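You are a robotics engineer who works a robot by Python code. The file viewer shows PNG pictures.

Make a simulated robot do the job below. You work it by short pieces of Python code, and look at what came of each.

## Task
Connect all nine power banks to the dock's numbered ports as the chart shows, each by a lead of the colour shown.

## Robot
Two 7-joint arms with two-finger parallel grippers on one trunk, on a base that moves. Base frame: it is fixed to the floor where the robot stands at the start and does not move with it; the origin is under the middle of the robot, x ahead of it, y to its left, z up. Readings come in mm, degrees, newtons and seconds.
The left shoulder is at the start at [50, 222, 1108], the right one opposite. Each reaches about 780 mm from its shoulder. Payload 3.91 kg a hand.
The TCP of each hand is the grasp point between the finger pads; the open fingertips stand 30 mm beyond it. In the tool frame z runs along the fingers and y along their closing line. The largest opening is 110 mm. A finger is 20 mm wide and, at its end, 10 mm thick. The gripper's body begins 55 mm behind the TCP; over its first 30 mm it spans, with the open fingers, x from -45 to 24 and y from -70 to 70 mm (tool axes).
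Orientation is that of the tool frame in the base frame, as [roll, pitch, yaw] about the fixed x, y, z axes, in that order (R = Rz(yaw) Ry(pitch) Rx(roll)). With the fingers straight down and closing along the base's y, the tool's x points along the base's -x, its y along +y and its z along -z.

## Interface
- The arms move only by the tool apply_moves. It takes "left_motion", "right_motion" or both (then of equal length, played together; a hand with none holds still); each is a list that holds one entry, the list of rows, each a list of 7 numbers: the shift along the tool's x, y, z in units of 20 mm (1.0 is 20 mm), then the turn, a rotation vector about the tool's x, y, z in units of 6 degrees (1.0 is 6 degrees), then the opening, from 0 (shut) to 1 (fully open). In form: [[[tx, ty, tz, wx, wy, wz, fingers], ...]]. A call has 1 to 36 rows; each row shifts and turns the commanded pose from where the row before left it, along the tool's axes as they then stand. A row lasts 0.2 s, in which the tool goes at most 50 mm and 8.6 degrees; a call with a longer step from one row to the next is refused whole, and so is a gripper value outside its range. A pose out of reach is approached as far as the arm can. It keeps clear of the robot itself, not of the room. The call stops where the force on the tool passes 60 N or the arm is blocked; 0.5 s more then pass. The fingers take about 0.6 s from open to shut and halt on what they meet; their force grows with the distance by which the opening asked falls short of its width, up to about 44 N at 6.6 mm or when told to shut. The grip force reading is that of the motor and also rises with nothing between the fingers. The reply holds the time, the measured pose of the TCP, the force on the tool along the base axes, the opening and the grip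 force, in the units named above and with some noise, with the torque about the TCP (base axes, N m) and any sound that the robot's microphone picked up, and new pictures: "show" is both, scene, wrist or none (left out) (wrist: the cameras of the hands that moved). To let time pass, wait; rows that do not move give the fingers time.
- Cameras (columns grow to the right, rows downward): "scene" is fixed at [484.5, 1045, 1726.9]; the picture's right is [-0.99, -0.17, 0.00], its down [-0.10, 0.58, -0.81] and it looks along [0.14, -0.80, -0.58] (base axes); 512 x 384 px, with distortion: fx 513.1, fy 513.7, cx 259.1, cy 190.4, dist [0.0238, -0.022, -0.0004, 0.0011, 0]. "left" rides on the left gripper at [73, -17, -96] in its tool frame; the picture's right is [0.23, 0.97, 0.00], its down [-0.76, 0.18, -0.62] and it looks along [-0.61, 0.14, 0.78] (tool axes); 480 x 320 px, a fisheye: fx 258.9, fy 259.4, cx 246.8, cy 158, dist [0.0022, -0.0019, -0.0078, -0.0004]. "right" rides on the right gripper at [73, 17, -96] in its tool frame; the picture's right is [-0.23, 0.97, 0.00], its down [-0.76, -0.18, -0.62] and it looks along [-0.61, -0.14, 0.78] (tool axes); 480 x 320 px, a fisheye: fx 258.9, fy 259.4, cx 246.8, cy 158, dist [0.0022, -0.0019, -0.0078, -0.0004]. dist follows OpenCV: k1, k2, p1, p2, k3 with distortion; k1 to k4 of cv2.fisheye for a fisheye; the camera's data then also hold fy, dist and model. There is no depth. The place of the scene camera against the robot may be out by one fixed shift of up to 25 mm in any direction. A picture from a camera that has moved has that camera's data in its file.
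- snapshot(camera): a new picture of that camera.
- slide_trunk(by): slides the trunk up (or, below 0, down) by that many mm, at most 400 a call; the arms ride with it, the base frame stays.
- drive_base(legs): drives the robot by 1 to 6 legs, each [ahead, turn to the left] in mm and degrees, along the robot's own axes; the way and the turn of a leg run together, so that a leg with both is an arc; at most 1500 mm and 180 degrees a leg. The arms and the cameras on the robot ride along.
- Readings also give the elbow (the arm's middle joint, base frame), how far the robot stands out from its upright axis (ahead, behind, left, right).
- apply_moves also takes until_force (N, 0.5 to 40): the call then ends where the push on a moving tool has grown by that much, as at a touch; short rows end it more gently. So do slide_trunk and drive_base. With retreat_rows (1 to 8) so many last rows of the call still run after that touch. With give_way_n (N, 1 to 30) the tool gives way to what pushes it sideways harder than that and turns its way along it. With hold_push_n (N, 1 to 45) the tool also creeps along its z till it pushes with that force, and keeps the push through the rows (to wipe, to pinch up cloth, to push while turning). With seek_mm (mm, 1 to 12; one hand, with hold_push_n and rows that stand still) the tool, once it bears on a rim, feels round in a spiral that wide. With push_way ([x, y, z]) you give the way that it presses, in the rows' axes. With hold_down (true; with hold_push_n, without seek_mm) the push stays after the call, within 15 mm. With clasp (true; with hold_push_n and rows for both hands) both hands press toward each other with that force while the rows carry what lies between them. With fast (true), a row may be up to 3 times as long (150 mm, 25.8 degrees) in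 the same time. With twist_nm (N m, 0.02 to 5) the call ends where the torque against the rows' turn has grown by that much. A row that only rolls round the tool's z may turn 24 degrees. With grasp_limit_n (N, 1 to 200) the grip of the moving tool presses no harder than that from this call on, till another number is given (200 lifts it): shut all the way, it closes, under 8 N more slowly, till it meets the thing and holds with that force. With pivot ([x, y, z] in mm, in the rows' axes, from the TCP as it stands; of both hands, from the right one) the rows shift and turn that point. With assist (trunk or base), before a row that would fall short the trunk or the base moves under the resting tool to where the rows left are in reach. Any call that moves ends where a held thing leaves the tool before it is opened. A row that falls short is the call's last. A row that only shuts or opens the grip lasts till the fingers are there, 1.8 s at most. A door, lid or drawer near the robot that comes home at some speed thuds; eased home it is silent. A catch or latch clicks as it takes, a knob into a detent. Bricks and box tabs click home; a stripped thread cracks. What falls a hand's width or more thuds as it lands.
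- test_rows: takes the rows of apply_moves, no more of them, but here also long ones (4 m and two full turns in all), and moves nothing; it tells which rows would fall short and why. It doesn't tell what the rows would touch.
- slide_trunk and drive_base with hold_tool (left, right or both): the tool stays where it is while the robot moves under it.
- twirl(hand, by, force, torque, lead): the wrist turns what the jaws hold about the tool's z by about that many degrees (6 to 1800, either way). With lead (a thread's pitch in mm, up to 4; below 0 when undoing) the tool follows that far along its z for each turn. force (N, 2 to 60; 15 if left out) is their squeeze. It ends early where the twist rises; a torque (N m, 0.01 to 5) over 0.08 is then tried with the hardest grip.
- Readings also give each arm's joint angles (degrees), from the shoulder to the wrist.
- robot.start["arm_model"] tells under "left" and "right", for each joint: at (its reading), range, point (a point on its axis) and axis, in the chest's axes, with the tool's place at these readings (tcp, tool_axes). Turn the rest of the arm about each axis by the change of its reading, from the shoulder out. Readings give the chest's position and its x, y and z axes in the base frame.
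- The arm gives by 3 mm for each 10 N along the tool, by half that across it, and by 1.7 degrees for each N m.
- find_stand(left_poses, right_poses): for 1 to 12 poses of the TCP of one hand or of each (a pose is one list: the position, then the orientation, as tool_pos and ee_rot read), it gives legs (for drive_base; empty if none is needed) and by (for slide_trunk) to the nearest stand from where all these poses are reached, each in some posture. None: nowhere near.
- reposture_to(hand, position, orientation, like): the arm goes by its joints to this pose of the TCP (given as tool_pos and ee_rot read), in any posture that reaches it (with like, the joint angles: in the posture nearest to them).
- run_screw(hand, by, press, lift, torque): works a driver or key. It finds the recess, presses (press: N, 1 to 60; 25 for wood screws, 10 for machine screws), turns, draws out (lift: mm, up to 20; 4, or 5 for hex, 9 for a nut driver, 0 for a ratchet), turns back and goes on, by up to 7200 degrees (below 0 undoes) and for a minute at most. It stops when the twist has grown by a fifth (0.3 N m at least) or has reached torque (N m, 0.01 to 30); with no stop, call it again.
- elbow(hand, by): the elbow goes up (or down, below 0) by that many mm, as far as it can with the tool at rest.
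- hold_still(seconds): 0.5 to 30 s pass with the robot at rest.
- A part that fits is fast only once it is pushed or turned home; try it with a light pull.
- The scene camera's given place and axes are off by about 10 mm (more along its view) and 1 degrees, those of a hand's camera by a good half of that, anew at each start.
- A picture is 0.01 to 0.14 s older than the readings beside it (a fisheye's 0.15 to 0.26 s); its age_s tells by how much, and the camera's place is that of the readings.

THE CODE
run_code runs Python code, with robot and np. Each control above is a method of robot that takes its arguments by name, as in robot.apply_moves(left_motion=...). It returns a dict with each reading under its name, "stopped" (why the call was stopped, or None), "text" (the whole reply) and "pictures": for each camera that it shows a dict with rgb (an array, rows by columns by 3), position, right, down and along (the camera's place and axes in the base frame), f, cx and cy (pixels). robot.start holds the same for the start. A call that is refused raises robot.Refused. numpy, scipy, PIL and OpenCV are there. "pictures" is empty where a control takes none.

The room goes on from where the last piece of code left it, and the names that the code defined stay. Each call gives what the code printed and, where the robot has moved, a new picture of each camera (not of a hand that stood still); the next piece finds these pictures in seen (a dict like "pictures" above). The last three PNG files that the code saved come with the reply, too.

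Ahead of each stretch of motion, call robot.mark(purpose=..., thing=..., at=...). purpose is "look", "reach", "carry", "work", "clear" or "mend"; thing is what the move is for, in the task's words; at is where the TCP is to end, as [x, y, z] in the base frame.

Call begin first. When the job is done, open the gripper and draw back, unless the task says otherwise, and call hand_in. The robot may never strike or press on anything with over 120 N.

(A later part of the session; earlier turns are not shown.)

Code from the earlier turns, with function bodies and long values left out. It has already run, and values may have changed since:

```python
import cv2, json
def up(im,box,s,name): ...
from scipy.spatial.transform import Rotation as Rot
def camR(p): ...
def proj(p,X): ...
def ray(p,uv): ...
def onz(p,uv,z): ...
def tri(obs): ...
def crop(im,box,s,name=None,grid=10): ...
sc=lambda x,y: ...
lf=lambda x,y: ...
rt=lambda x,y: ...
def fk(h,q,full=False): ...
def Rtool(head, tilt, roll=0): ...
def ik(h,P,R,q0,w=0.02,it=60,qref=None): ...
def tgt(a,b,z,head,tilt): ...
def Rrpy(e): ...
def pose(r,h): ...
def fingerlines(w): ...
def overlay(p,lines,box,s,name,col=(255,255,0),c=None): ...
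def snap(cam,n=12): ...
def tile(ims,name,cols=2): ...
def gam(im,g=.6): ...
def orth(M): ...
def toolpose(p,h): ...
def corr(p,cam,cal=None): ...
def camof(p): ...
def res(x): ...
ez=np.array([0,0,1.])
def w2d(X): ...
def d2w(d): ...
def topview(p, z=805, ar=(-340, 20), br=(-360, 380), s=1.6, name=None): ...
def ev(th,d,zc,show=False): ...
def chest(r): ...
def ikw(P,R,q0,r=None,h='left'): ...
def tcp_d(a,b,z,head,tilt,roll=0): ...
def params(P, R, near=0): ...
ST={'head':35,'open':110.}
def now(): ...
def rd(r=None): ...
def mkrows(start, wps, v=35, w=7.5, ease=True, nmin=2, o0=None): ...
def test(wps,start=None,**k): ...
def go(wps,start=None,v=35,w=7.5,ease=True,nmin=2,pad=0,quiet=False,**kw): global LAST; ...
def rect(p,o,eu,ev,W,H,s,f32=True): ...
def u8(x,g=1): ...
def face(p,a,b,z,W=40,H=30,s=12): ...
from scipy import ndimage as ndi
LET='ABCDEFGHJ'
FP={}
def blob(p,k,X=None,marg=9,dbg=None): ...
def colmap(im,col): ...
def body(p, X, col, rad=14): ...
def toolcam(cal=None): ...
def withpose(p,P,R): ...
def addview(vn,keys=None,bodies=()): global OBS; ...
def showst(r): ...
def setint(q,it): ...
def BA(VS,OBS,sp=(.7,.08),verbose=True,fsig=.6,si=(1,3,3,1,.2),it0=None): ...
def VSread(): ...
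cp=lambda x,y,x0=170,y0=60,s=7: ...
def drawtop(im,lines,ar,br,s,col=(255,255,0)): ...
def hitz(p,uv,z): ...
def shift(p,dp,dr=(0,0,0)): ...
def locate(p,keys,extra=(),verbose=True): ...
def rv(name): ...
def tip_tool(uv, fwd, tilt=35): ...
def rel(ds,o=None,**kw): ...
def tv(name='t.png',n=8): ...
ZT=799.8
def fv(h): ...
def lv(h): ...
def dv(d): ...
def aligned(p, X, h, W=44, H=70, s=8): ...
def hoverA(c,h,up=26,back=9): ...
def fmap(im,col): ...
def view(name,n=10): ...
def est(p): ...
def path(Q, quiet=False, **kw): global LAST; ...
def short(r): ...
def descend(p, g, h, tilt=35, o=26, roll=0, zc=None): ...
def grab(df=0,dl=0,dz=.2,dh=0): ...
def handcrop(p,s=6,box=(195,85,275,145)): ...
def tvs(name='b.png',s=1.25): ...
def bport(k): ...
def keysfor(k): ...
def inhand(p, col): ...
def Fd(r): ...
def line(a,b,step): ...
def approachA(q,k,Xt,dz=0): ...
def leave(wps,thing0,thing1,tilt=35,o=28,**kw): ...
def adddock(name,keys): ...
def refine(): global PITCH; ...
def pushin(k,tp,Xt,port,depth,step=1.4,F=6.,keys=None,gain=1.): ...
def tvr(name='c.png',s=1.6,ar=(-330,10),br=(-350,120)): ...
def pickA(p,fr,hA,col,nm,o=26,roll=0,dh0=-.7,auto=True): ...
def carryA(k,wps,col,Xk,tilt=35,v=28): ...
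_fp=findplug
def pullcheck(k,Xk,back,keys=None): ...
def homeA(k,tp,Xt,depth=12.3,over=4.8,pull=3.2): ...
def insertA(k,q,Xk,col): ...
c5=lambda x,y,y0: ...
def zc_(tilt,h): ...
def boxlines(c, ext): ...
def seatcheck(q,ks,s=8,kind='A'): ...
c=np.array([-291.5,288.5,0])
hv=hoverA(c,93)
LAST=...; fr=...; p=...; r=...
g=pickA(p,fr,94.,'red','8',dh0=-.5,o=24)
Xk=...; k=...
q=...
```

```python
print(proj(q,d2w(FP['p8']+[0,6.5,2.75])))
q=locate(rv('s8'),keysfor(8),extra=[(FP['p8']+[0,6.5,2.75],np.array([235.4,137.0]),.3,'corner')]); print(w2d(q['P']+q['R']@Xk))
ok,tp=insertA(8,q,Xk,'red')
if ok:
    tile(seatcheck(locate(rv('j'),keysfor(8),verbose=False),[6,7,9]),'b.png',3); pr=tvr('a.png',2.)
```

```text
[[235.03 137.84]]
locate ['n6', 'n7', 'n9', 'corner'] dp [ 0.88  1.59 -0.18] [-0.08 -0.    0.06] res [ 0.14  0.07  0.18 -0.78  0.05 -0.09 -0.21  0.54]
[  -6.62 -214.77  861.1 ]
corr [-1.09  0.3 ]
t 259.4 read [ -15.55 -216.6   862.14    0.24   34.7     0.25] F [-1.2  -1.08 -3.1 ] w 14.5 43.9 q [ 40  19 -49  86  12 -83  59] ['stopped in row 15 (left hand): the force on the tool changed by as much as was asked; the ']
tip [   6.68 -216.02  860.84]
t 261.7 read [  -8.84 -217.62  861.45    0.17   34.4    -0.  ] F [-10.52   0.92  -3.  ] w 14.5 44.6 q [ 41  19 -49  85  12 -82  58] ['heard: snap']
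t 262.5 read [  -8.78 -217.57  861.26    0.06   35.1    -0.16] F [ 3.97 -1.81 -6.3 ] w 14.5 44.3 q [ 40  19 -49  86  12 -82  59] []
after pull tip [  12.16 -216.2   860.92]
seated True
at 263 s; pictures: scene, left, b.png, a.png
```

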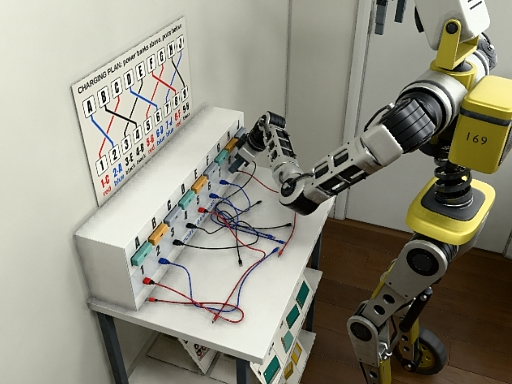

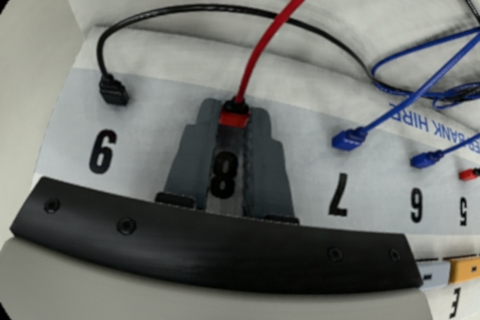

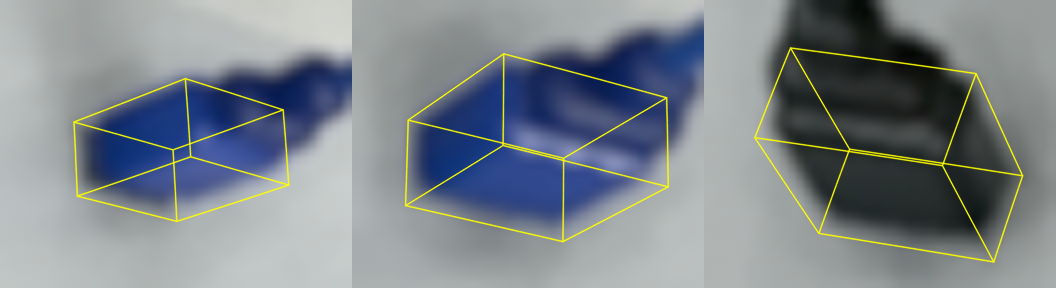

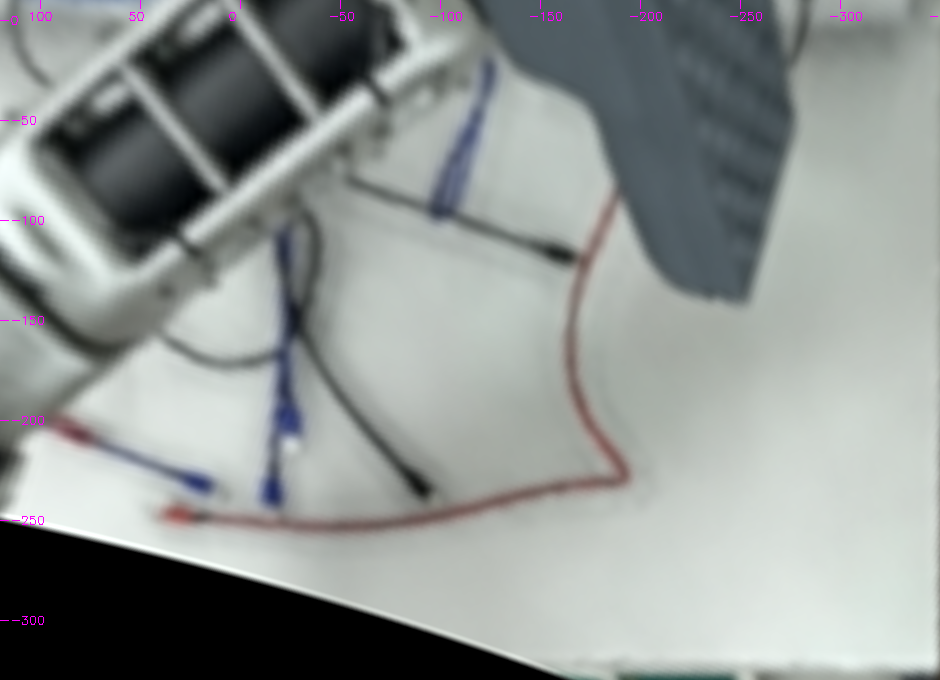

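```python
TC=6.
def hoverC(c,h,up=28,back=5,tilt=TC,o=22):
    g=np.r_[c[:2],ZT+.4+9.6*np.sin(np.radians(tilt))]-4*fv(h); return (*(g-back*fv(h)+[0,0,up]),h,tilt,0,o)
ST['aim'][2]-=1.0
c=np.array([-117.,-163.,0]); hv=hoverC(c,-109)
r=leave([(-115,-185,925,-45,22,0,26),(-114,-158,880,-100,8,0,22),hv],'red lead in port 8','black lead of port 9, small plug')
if r:
    print(LAST['left_elbow'])
    p=view('hH'); fr,hC,w_,im=_fp(p,c+7*fv(-109),-109,'black','C'); print(fr,hC,w_)
    tile([im,topview(p,804,(-150,-85),(-195,-125),6),handcrop(p,4,(190,45,290,145))],'a.png',3); tvs()
```

```text
19 rows every row is in reach
t 268.8 read [-114.45 -152.96  831.28 -108.93    6.2     0.  ] F [-0.09 -0.53  0.1 ] w 22.3 0.0 q [ 47  36 -57  89  61 -88 -52] []
[572.2, 138.5, 1049.9]
[-121.25 -166.49  805.  ] -103.88091774366383 8.8
at 269 s; pictures: scene, left, a.png, b.png
```

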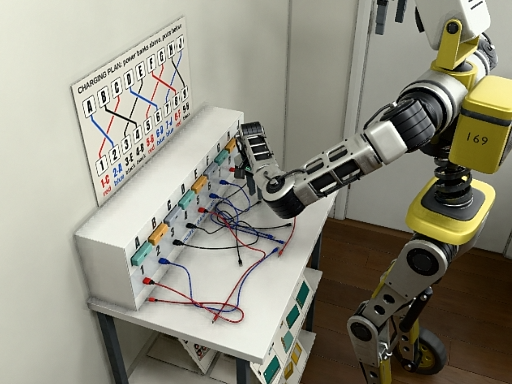

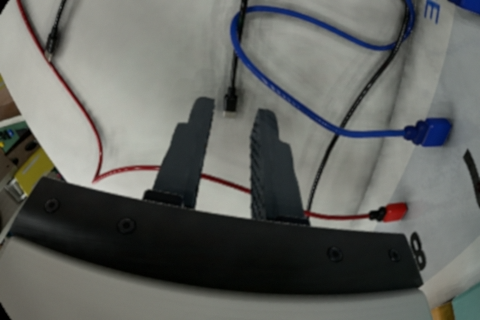

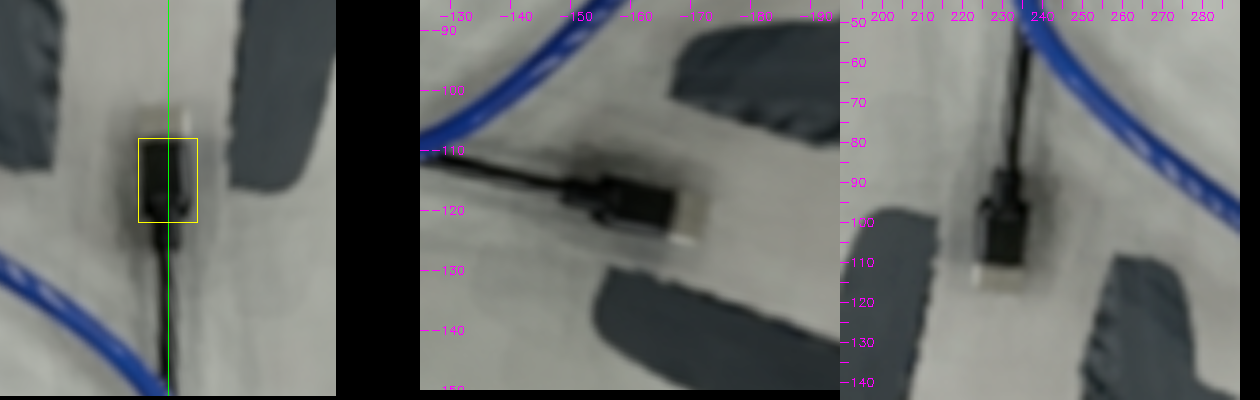

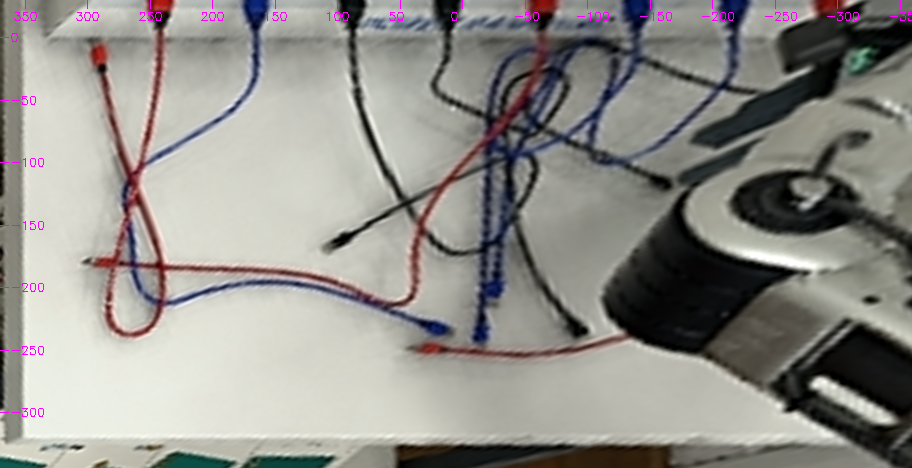

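```python
def touchC(p,fr,h,col,nm,o=18,tilt=TC,back=11.,fixh=True):
    r=descend(p,fr-back*fv(h),h,tilt=tilt,o=o)
    p=view('t'+nm); e=est(p); zt=e[2]-.4-9.6*np.sin(np.radians(tilt))
    fr2,h2,w_,im=_fp(p,fr,h,col,'C',zt=zt,rng=3.5,fixh=fixh)
    df=(fr2-e[:3])@fv(e[3]);dl=(fr2-e[:3])@lv(e[3]); print('est',e,'zt',zt,'front ahead',df,'left',dl,'dh',h2-e[3])
    return p,e,df,dl,im
def ccrop(p,s=6): return crop(gam(p['rgb'],.7),(198,92,268,162),s,grid=5)
p,e,df,dl,im=touchC(p,fr+.4*lv(hC),-104.5,'black','H')
tile([im,ccrop(p)],'a.png')
```

```text
t 272.3 read [-118.25 -156.59  800.66 -104.22    6.      0.1 ] F [ 0.26  1.18 -0.6 ] w 17.7 0.4 q [ 44  35 -58  86  58 -84 -48] ['stopped in row 13 (left hand): the force on the tool changed by as much as was asked; the ']
est [-117.79 -157.35  800.95 -104.19    5.99    0.03] zt 799.5513113833476 front ahead 10.286657700095724 left 1.9305175952170297 dh -0.3101733565996625
at 272 s; pictures: scene, left, a.png
```

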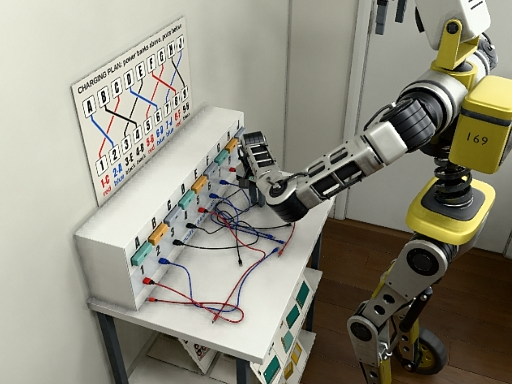

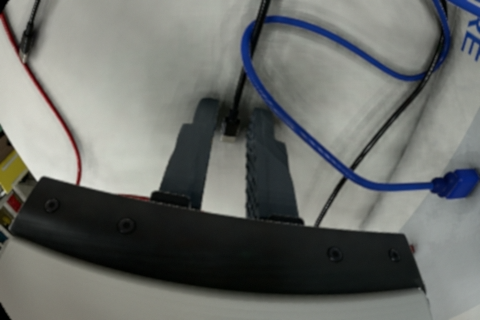

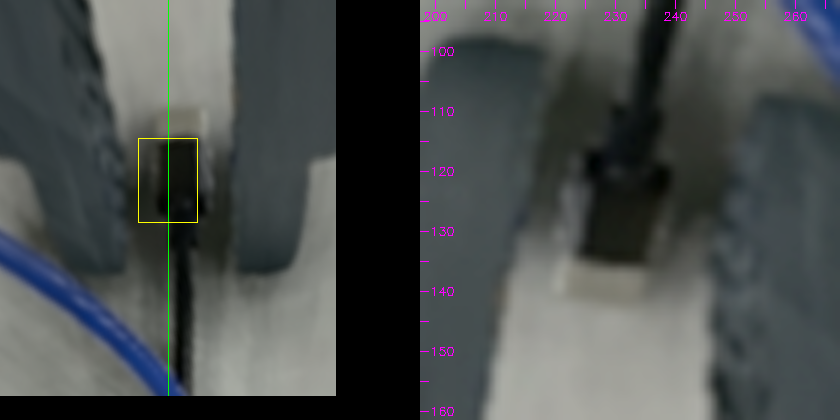

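```python
def cmodel(fr,h,pitch=0,roll=0,ls=7.,lb=12.8):
    # fr: body's front on the axis (dock coords); pitch>0 nose down
    f=dv(fv(h));l=dv(lv(h)); Rm=Rot.from_rotvec(l*np.radians(pitch)).as_matrix()@Rot.from_rotvec(f*np.radians(roll)).as_matrix()
    f,l,u=Rm@f,Rm@l,Rm@ez; o=d2w(fr); P_=lambda x,y,z:o+x*f+y*l+z*u; L=[]
    def rc(x0,x1,w,z): 
        c=[P_(x0,w,z),P_(x1,w,z),P_(x1,-w,z),P_(x0,-w,z)]; return [(c[i],c[(i+1)%4]) for i in range(4)]
    return rc(0,ls,3.6,1.2)+rc(-lb,0,3.6,2.55)+[(P_(-lb,2.2,0),P_(-lb-7.5,2.2,0)),(P_(-lb,-2.2,0),P_(-lb-7.5,-2.2,0)),(P_(-lb-7.5,2.2,0),P_(-lb-7.5,-2.2,0))]
def cov(p,L,s=9,W=34,H=46,g=.7):
    c=proj(p,np.mean([l[0] for l in L],0))[0]; x0=int(np.clip(c[0]-W/2,0,480-W));y0=int(np.clip(c[1]-H/2,0,320-H)); box=(x0,y0,x0+W,y0+H)
    im=crop(gam(p['rgb'],g),box,s,grid=5); return overlay(p,L,np.array(box),s,None,c=im)
o=[]
for vn in('v4','v5'):
    q_=rv(vn); f_,h_,w_,_=_fp(q_,np.array([-82,238.]),94,'red','C'); print(f_,h_,w_); o.append(cov(q_,cmodel(np.r_[f_[:2]+.8*fv(h_)[:2],ZT+2.6],h_)))
o.append(cov(rv('hH'),cmodel(np.r_[fr[:2],ZT+2.6],-104.5)))
f2=e[:3]+df*fv(e[3])-.5*lv(e[3]); o.append(cov(p,cmodel(np.r_[f2[:2],799.55+2.6],-104.5)))
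tile(o,'a.png',4)
```

```text
[-80.52 233.4  805.  ] 97.45741737462355 9.05
[-81.23 235.36 805.  ] 96.26695146292367 8.8
at 272 s; pictures: a.png
```

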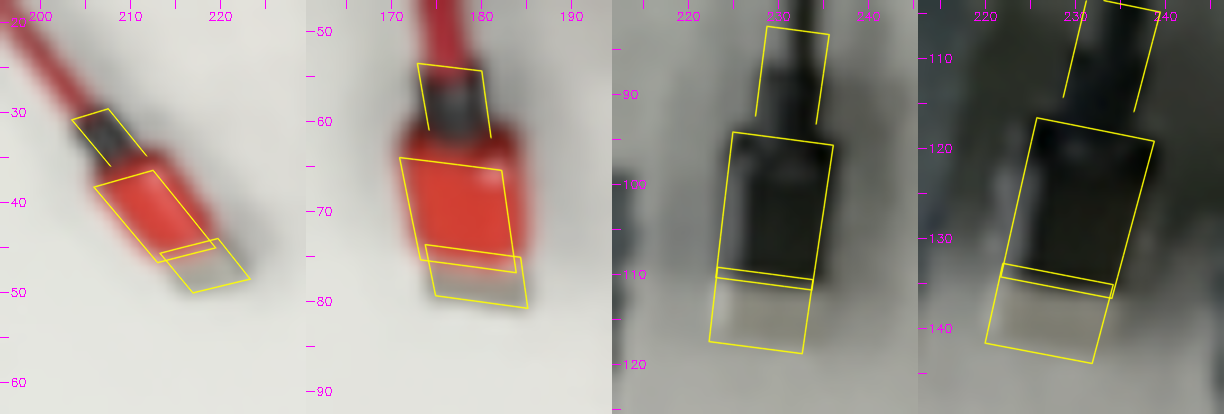

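```python
r=grab(-2.,-.5,.3); g=view('gH')
def toolview(p):
    q=dict(p); return q
eg=est(g); f3=eg[:3]+11*fv(eg[3]); 
tile([ccrop(p,7),ccrop(g,7)],'a.png')
```

```text
t 273.3 read [-116.92 -153.75  800.26 -104.22    6.      0.1 ] F [ 0.39  0.08 -0.2 ] w 8.3 43.8 q [ 44  36 -58  86  58 -84 -49] []
at 273 s; pictures: scene, left, a.png
```

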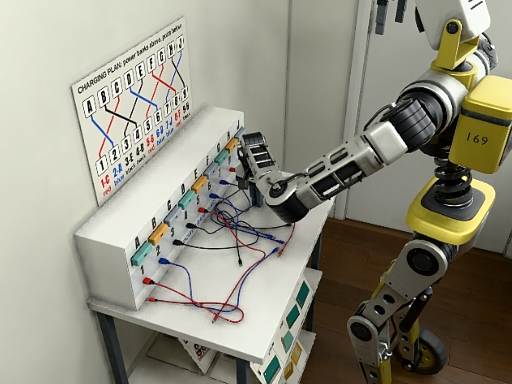

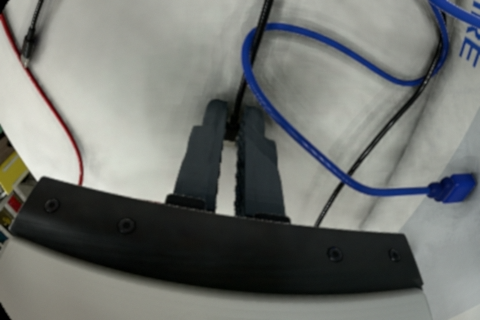

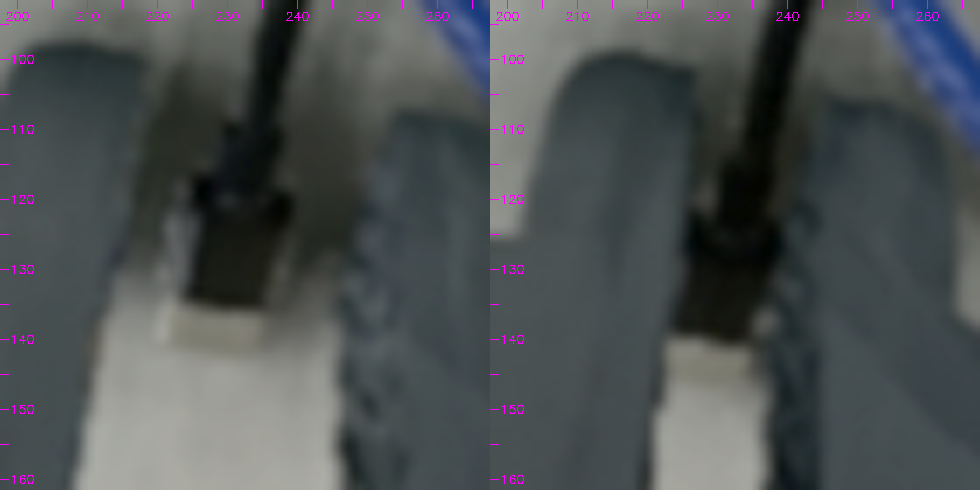

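```python
def edge(p,v0,u0,u1,sgn,slope=.15,r=2.5,fm=None):
    g=(p['f32'].mean(2) if fm is None else fm); us=np.arange(u0,u1+.01,.5); o=[]
    for u in us:
        vs=v0+(u-us.mean())*slope+np.arange(-r,r+.01,.05); pr=ndi.map_coordinates(g,[vs,np.full_like(vs,u)],order=3); d=sgn*np.gradient(pr)
        w=np.clip(d-.4*d.max(),0,None); o.append((w*vs).sum()/w.sum())
    m=np.polyfit(us-us.mean(),o,1); return us.mean(),m[1],np.degrees(np.arctan(m[0]))
g=view('gH',24)
print(edge(g,140,225.5,233,1),edge(g,146,224.5,232.5,1))
print(edge(p,135.5,226,233,1),edge(p,141.3,224,233,1))
def ctool(f,l,z,pitch,roll,yaw=0,tilt=TC):
    # plug frame in tool axes: body's front centre at (f,l,z) from the fingertips' middle, level axes at that tilt
    R=Rtool(0,tilt); Rp=Rot.from_euler('ZYX',[yaw,pitch,roll],degrees=True).as_matrix()
    return R.T@np.array([f,l,z])+[0,0,30],R.T@Rp
def cpts(o,Rp,ls=6.8,lb=12.8): return dict(tip=o+Rp@[ls,0,1.2],front=o+Rp@[-.2,0,2.55],rear=o+Rp@[-lb+.8,0,2.55],rel=o+Rp@[-lb-7.5,0,-1.],tipc=o+Rp@[ls,0,0])
tc=toolcam()
for pit,rol in[(0,0),(11,0),(11,-9),(15,-9)]:
    o,Rp=ctool(11,0,2.6,pit,rol); P_=cpts(o,Rp); d=proj(tc,[P_['front']+Rp[:,1]*3,P_['front']-Rp[:,1]*3]); 
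    print(pit,rol,{k:proj(tc,v)[0].round(1).tolist() for k,v in P_.items()},np.degrees(np.arctan2(*(d[0]-d[1])[::-1])))
crop(gam(g['rgb'],.5),(212,102,252,154),14,'a.png',grid=5);
```

```text
(np.float64(229.25), np.float64(140.53787286282656), np.float64(12.199140198219835)) (np.float64(228.5), np.float64(146.97856068339146), np.float64(8.601437510215593))
(np.float64(229.5), np.float64(135.900266575545), np.float64(4.710375115240385)) (np.float64(228.5), np.float64(142.4836719350652), np.float64(9.860314874777476))
0 0 {'tip': [226.5, 145.1], 'front': [228.4, 137.9], 'rear': [232.3, 121.8], 'rel': [235.8, 105.7], 'tipc': [226.6, 143.8]} 10.668987953720217
11 0 {'tip': [226.6, 143.8], 'front': [228.2, 138.5], 'rear': [231.8, 125.3], 'rel': [235.2, 110.1], 'tipc': [226.8, 142.2]} 10.6564211392828
11 -9 {'tip': [226.9, 143.8], 'front': [228.9, 138.6], 'rear': [232.5, 125.4], 'rel': [235.0, 110.0], 'tipc': [226.8, 142.2]} 3.4779284624392077
15 -9 {'tip': [227.0, 143.2], 'front': [228.9, 138.8], 'rear': [232.3, 126.8], 'rel': [234.7, 112.0], 'tipc': [226.9, 141.5]} 3.104320031237005
at 273 s; pictures: a.png
```

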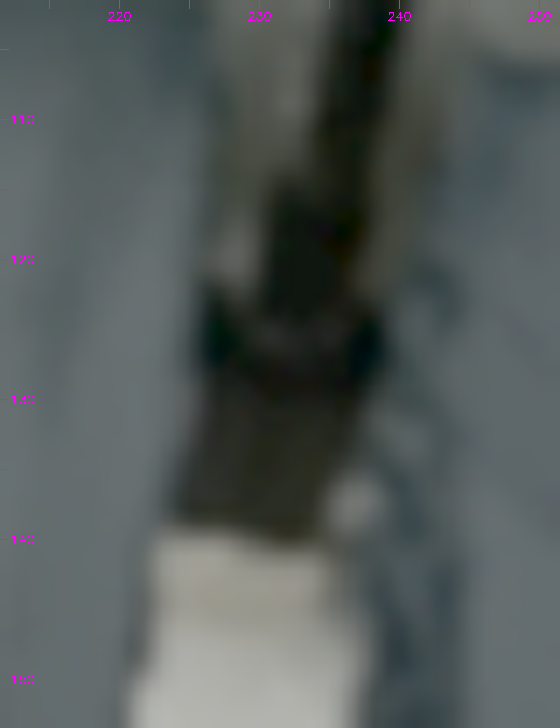

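```python
def alig(p,X,h,W=24,H=50,s=9):
    im=u8(aligned(p,X,h,W,H,s)[0],.7).copy()
    for v in range(-20,21,5): y=int((H/2-v)*s); cv2.line(im,(0,y),(10,y),(255,0,255),1); cv2.putText(im,str(v),(12,y+4),0,.4,(255,0,255),1)
    return im
tile([alig(rv('h2'),[-153,-1,803.5],89),alig(rv('g2'),[-153,-1,803.5],89),alig(rv('h7'),[-231,-226,803.5],-106),alig(rv('h4'),[-219,-228,803.5],-106),alig(rv('h2'),[-264,22,803.5],-115),alig(rv('v4'),[-80,229,803.5],96)],'a.png',6)
```

```text
at 273 s; pictures: a.png
```

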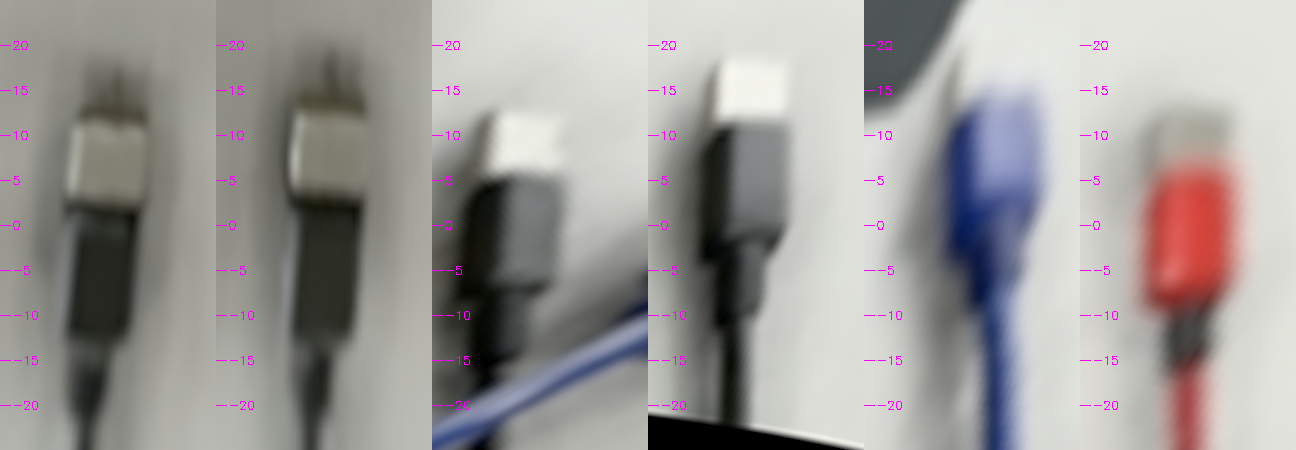

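```python
def tipC(uv,f,tilt=TC,pitch=0):
    # centre of the shell's tip, from the pixel of its top edge's middle and its distance ahead
    X,Xt_=tip_tool(uv,f,tilt); R=Rtool(0,tilt); return Xt_-1.2*(R.T@np.array([np.sin(np.radians(pitch)),0,np.cos(np.radians(pitch))]))
XC=tipC((227.7,146.5),13+6.9,pitch=13)
def levelvec(XC,tilt): return Rtool(0,tilt)@(XC-[0,0,30])
def keysC(c):
    i=LET.index(c); ks=[]
    for j in range(max(0,i-2),min(9,i+3)):
        if j!=i:
            ks+=['n%d'%(j+1),'l'+LET[j]]
            if LET[j] not in CDONE: ks.append('c'+LET[j])
    return ks
CDONE=set()
def carryC(c,wps,XC,tilt,thing,v=30,guard=4.,stand=7.):
    t_=levelvec(XC,tilt); S=FP['c'+c]; b=S[1]-t_[1]-1.8; z=S[2]-t_[2]; a=S[0]-t_[0]-stand-1
    wps=wps+[(a-24,b,z+1.5,0,tilt,0,0),(a-12,b,z,0,tilt,0,0),(a,b,z,0,tilt,0,0)]
    t=test(wps,start=ST['aim'],v=v,w=7)
    if 'every row' not in t['text']: return None
    robot.mark(purpose='carry',thing=thing+', small plug to bank '+c,at=tcp_d(a+14,b,z,0,tilt)[0].round().tolist())
    r=go(wps,start=ST['aim'],v=v,w=7,pad=1,quiet=True,**({'until_force':guard} if guard else {})); short(r)
    if r['stopped']: ST['aim']=rd(); tvs(); return None
    view('s'+c,16); adddock('s'+c,keysC(c)); refine()
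    q=locate(rv('s'+c),keysC(c)); print('true',est(q),'tip',w2d(q['P']+q['R']@XC),'socket',FP['c'+c]); return q
for j in range(9):
    if j>4: FP['c'+LET[j]]=np.array([-16.4,bport(j+1),944.4]); FP['l'+LET[j]]=np.array([0,bport(j+1),976.3])
print(levelvec(XC,19))
q=carryC('H',[(-117,-152,825,-100,7,0,0),(-110,-175,895,-55,13,0,0),(-90,-208,942,-10,19,0,0)],XC,19,'black lead of port 9')
if q is not None: tile([ccrop(q,7),ccrop(g,7)],'a.png'); tvs()
```

```text
[18.83  1.02  5.71]
18 rows every row is in reach
t 282.2 read [ -42.02 -217.78  939.99    0.1    19.3     0.09] F [ 0.41 -0.01 -0.2 ] w 8.3 44.3 q [  51   18  -44   88   31 -104   55] []
refine cost 46.7 n 316 pitch 72.041 rot [-0.03  0.06  0.17]
{'cA': [-16.1, 0.2, 944.0], 'cB': [-16.5, -0.4, 944.4], 'cC': [-16.4, -0.0, 944.5], 'cD': [-16.4, 0.2, 944.6], 'cE': [-16.3, 0.7, 944.2], 'cF': [-16.3, -0.1, 944.5], 'cG': [-16.4, 0.2, 944.5], 'cJ': [-16.4, 0.1, 944.5], 'lA': [-0.0, 0.6, 975.3], 'lB': [-0.0, 0.4, 976.3], 'lD': [0.0, 0.7, 976.6], 'n1': [0.3, -0.6, 892.2], 'n2': [0.3, -0.0, 891.7], 'n3': [0.4, -0.4, 891.6], 'n4': [0.3, -0.4, 891.8], 'n5': [0.3, 0.5, 891.8], 'n6': [0.3, 1.0, 891.2], 'n7': [0.5, 0.6, 893.2], 'n8': [0.2, 0.5, 891.4], 'n9': [0.3, -0.2, 891.6]}
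locate ['n6', 'cF', 'n7', 'cG', 'n9', 'cJ'] dp [-1.25  2.24  0.17] [-0.07  0.03  0.16] res [ 0.22 -0.05  0.05 -0.03 -0.08 -0.12 -0.05 -0.02  0.05  0.12  0.    0.05]
true [ -43.5  -216.07  940.2     0.27   19.25    0.05] tip [ -24.7  -214.96  945.99] socket [ -16.4  -216.06  944.4 ]
at 282 s; pictures: scene, left, a.png, b.png
```

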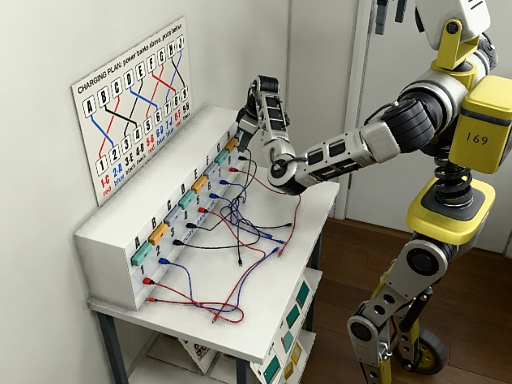

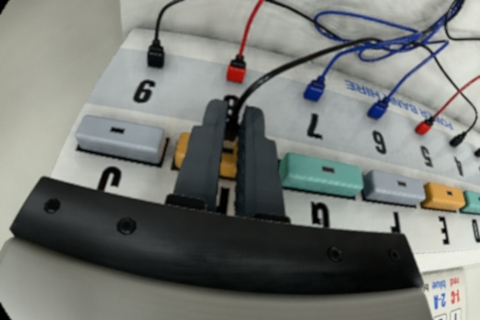

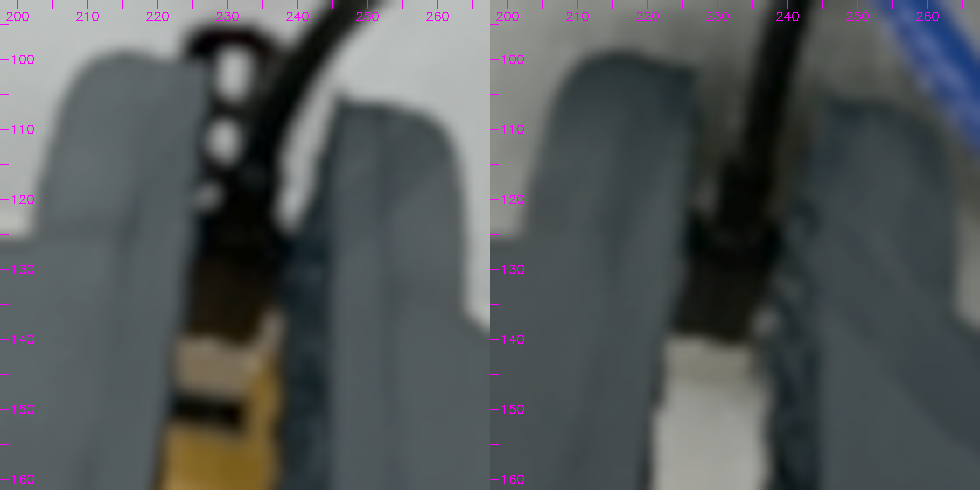

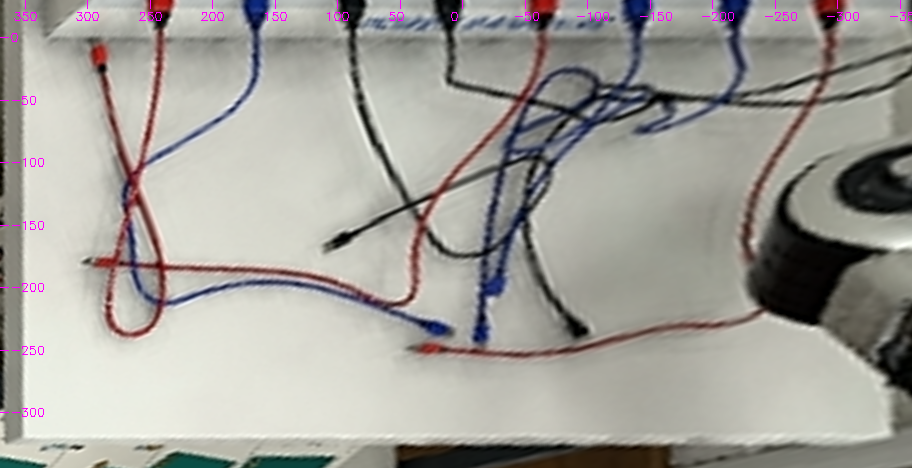

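```python
def look(c,XC,name='i',n=10):
    q=locate(view(name,n),keysC(c),verbose=False); tp=w2d(q['P']+q['R']@XC)-FP['c'+c]; print('tip rel socket',tp,'hand',est(q)[3:]); return q,tp
def pushC(c,tp,XC,depth=8,step=1.,F=4.,to=None):
    a0=ST['aim'].copy(); m=a0.copy(); m[1]-=tp[1]; m[2]-=tp[2]; m[0]+=max(0,-tp[0]-2.5)*.8; z=m.copy(); z[0]=a0[0]-tp[0]+depth
    r=path([(*x,0) for x in line(a0,m,1.8)+line(m,z,step)],until_force=F)
    q2,tp2=look(c,XC)
    if r['stopped']: ST['aim'][0]=a0[0]+tp2[0]-tp[0]
    return q2,tp2,r
XC=tipC((228.,146.9),13+6.9,pitch=13); tp=w2d(q['P']+q['R']@XC)-FP['cH']; print(tp)
robot.mark(purpose='work',thing='push the black lead into bank H',at=tcp_d(-29,-217,938,0,19)[0].round().tolist())
q2,tp,r=pushC('H',tp,XC)
tile([ccrop(q,7),ccrop(q2,7)],'a.png')
```

```text
[-8.37  1.3   1.88]
t 284.2 read [ -37.26 -218.5   935.99    0.1    19.3     0.09] F [-0.93 -0.91 -0.1 ] w 8.3 43.7 q [  51   18  -44   87   31 -103   55] ['stopped in row 7 (left hand): the force on the tool changed by as much as was asked; the c']
tip rel socket [-2.23 -0.51 -1.26] hand [ 0.11 19.18 -0.03]
at 284 s; pictures: scene, left, a.png
```

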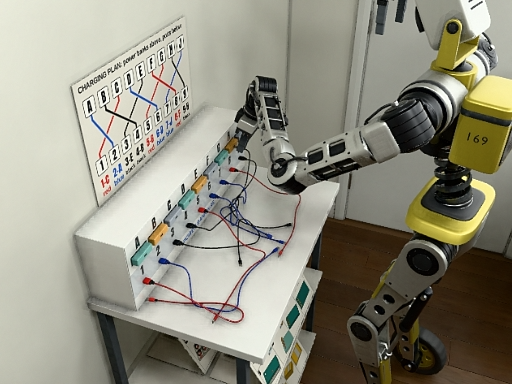

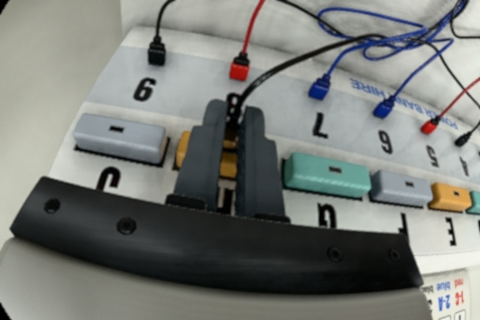

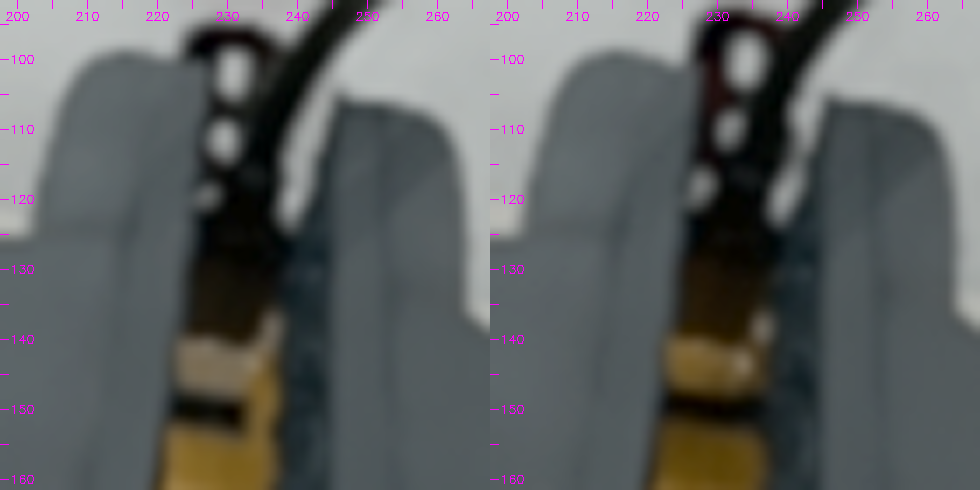

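```python
def refit(q,c,uv,f0,tilt,pitch,a=-.2):
    fs=np.arange(f0-5,f0+5,.05); A=[w2d(q['P']+q['R']@tipC(uv,f,tilt,pitch))[0]-FP['c'+c][0] for f in fs]
    f=fs[np.abs(np.array(A)-a).argmin()]; X=tipC(uv,f,tilt,pitch); print('f',f,'in grip axes',levelvec(X,tilt)); return X,w2d(q['P']+q['R']@X)-FP['c'+c]
def retryC(c,tp,XC,lim=4.):
    a=ST['aim'].copy(); a[0]-=1.2; b=a.copy(); b[1]-=tp[1]; b[2]-=tp[2]
    path([(*a,0),(*b,0),(*b,0)],quiet=True)
    q,tp=look(c,XC)
    return pushC(c,tp,XC,F=lim)
XC,tp=refit(q2,'H',(228.,146.9),20,TC,13); print(tp)
robot.mark(purpose='mend',thing='black lead at bank H',at=tcp_d(-31,-217,939,0,19)[0].round().tolist())
q3,tp,r=retryC('H',tp,XC)
tile([ccrop(q2,7),ccrop(q3,7)],'a.png')
```

```text
f 21.550000000000093 in grip axes [21.28  1.38 -0.15]
[-0.22 -0.35 -2.61]
tip rel socket [-0.33  0.42  0.17] hand [ 0.25 19.12  0.02]
t 286.6 read [ -38.93 -218.98  938.83    0.14   19.      0.19] F [-1.01  0.91 -0.1 ] w 8.3 44.0 q [  52   18  -44   86   31 -103   55] ['stopped in row 6 (left hand): the force on the tool changed by as much as was asked; the c']
tip rel socket [ 0.03  0.13 -0.07] hand [ 0.18 18.9   0.09]
at 287 s; pictures: scene, a.png
```

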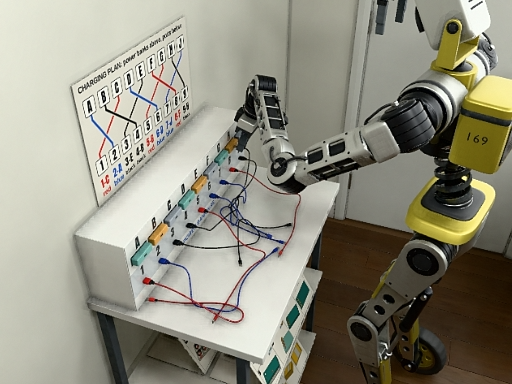

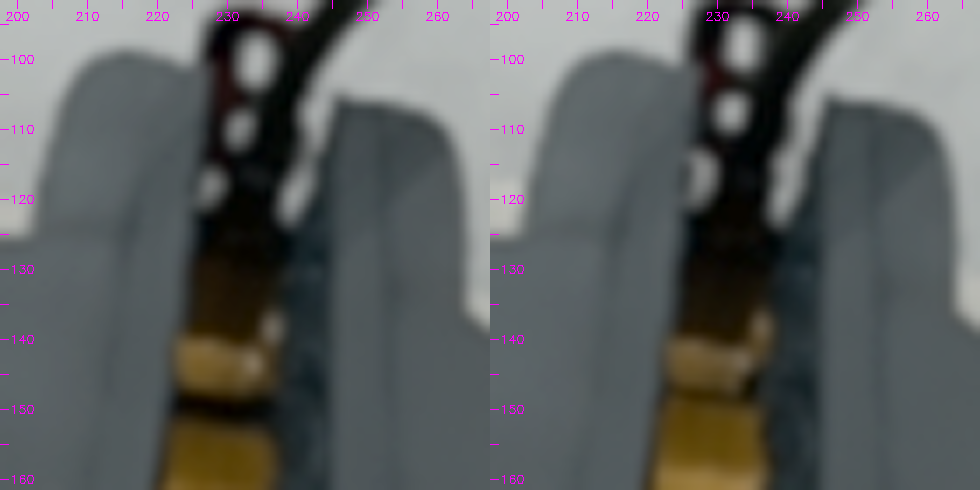

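```python
def seek(tilt,mm=2.,F=14.,db=0,dz=0):
    global LAST
    if db or dz:
        b=ST['aim'].copy(); b[1]+=db; b[2]+=dz; path([(*b,0)],quiet=True)
    t=np.radians(tilt); before=rd()
    r=robot.apply_moves(left_motion=[[[0.]*7]*2],hold_push_n=F,seek_mm=mm,push_way=[-float(np.cos(t)),0.,float(np.sin(t))],show='wrist'); LAST=r
    short(r); known=('time','left_','right_','trunk','robot x','stands','chest','left joints')
    print([l for l in r['text'].split('\n') if not l.startswith(known)])
    ST['aim']=rd()+np.r_[-Fd(r)/2.8,0,0,0]; ST['aim'][3:]=[0,tilt,0]
    return r
robot.mark(purpose='work',thing='push the black lead into bank H',at=tcp_d(-31,-217,939,0,19)[0].round().tolist())
XC=tipC((227.,146.7),21.55,TC,13)
r=seek(19,2.,14.,db=.7)
q4,tp=look('H',XC); print(r['left_wrist_torque'])
tile([ccrop(q3,7),ccrop(q4,7)],'a.png')
```

```text
t 293.7 read [ -31.37 -217.5   939.74   -0.46   17.11    1.53] F [-2.3   0.73  1.  ] w 8.3 44.0 q [  53   17  -44   83   32 -104   52] ['heard: snap', 'stopped in row 2 (left hand): it sank and bears again, or is held from two sides; the comm']
['the left tool went since the first touch: [6.2, -0.1, 0.7]', 'heard: snap', 'stopped in row 2 (left hand): it sank and bears again, or is held from two sides; the commanded pose is now the measured one']
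tip rel socket [ 5.86  0.99 -0.13] hand [-0.42 17.1   1.38]
[-0.01, -0.01, -0.01]
at 294 s; pictures: scene, left, a.png
```

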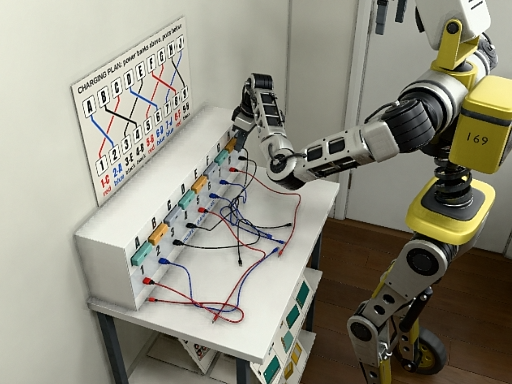

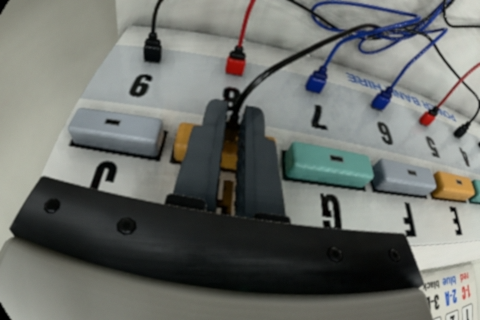

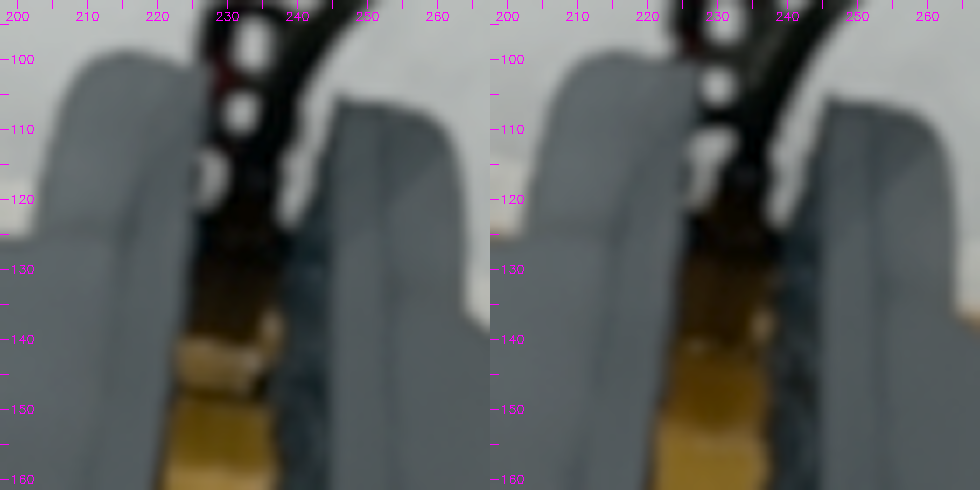

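```python
def pullC(c,XC,back=2.6):
    a0=ST['aim'].copy(); z=a0.copy(); z[0]-=back
    r=path([(*x,0) for x in line(a0,z,1.4)+[z]]); ST['pull']=back*.6
    return look(c,XC,'j')
ST['aim']=rd()
q5,tp=pullC('H',XC); CDONE.add('H')
pr=tvr('a.png',2.)
```

```text
t 294.3 read [ -31.27 -217.57  939.63   -0.27   17.71    1.43] F [ 4.77 -0.31  1.1 ] w 8.3 44.5 q [  53   17  -44   84   31 -104   53] []
tip rel socket [ 5.76  1.03 -0.04] hand [-0.29 17.58  1.41]
at 294 s; pictures: scene, a.png
```

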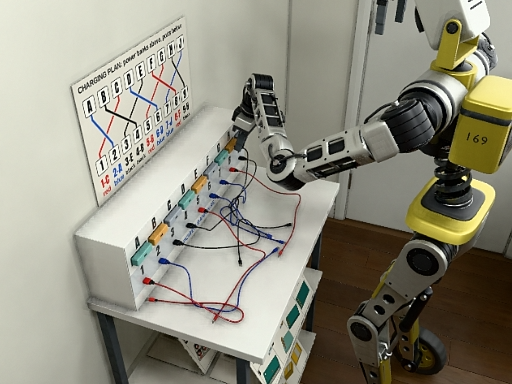

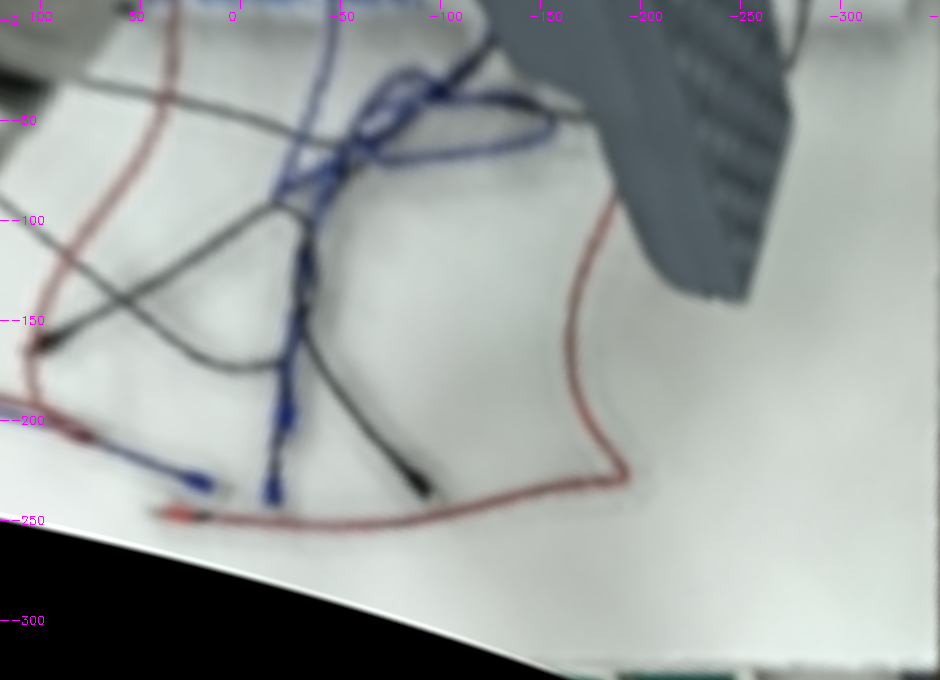

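```python
import inspect
print(ST); print(rd())
```

```text
{'head': np.float64(-0.457818427864467), 'open': np.float64(0.0), 'aim': array([ -33.97, -217.5 ,  939.74,   -0.46,   17.11,    1.53]), 'Q': array([[ -31.37, -217.5 ,  939.74,   -0.46,   17.11,    1.53,    0.  ],
       [ -32.67, -217.5 ,  939.74,   -0.46,   17.11,    1.53,    0.  ],
       [ -33.97, -217.5 ,  939.74,   -0.46,   17.11,    1.53,    0.  ],
       [ -33.97, -217.5 ,  939.74,   -0.46,   17.11,    1.53,    0.  ]]), 'pull': 1.56}
[ -31.27 -217.57  939.63   -0.27   17.71    1.43]
at 294 s; pictures: none, as the robot has not moved
```

```python
tvs('b.png'); tvr('c.png',s=2.0,ar=(-330,10),br=(-300,350))
from PIL import Image
s=robot.snapshot(camera='scene'); print(s.keys() if hasattr(s,'keys') else s)
```

```text
dict_keys(['stopped', 'text', 'taken', 'pictures'])
at 294 s; pictures: b.png, c.png
```

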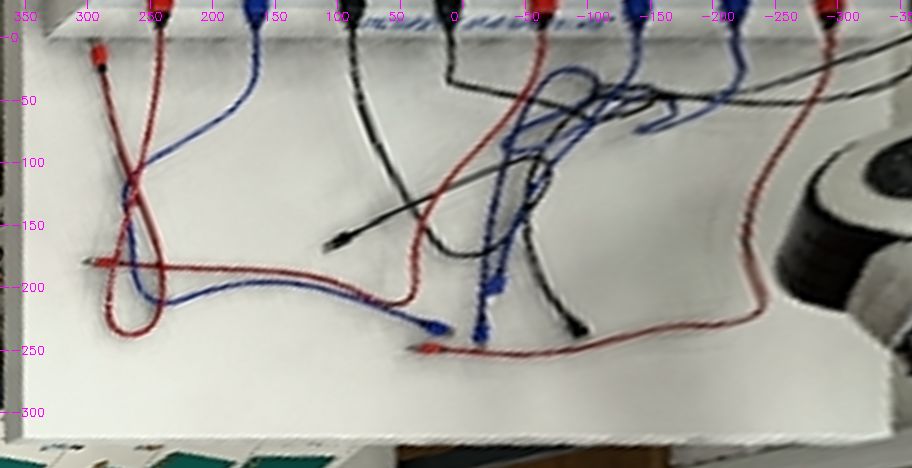

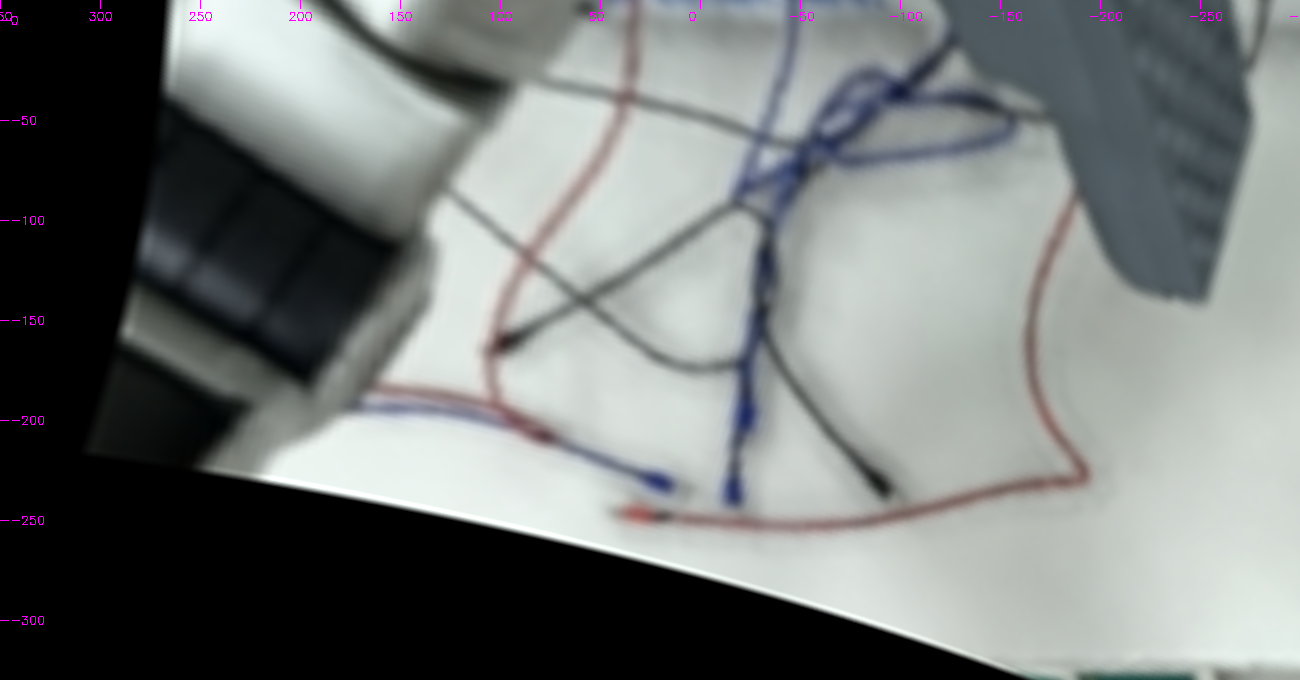

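```python
p=snap('scene',6); Image.fromarray(p['rgb']).resize((1280,960),Image.BICUBIC).save('a.png')
q=view('now'); Image.fromarray(q['rgb']).resize((1200,800),Image.BICUBIC).save('b.png')
print({k:v for k,v in FP.items() if k[0]=='c'}); print(LAST['left_elbow'], LAST['left_joint angles'])
```

```text
{'cA': array([-16.11, 288.41, 944.  ]), 'cB': array([-16.54, 215.69, 944.39]), 'cC': array([-16.45, 144.06, 944.5 ]), 'cD': array([-16.37,  72.28, 944.56]), 'cE': array([-16.32,   0.68, 944.24]), 'cF': array([-16.31, -72.1 , 944.47]), 'cG': array([ -16.42, -143.85,  944.45]), 'cH': array([ -16.4 , -216.06,  944.4 ]), 'cJ': array([ -16.36, -288.03,  944.45])}
[574.6, 31.5, 1049.9] [52.9, 16.9, -43.9, 83.6, 31.3, -103.8, 52.6]
at 294 s; pictures: a.png, b.png
```

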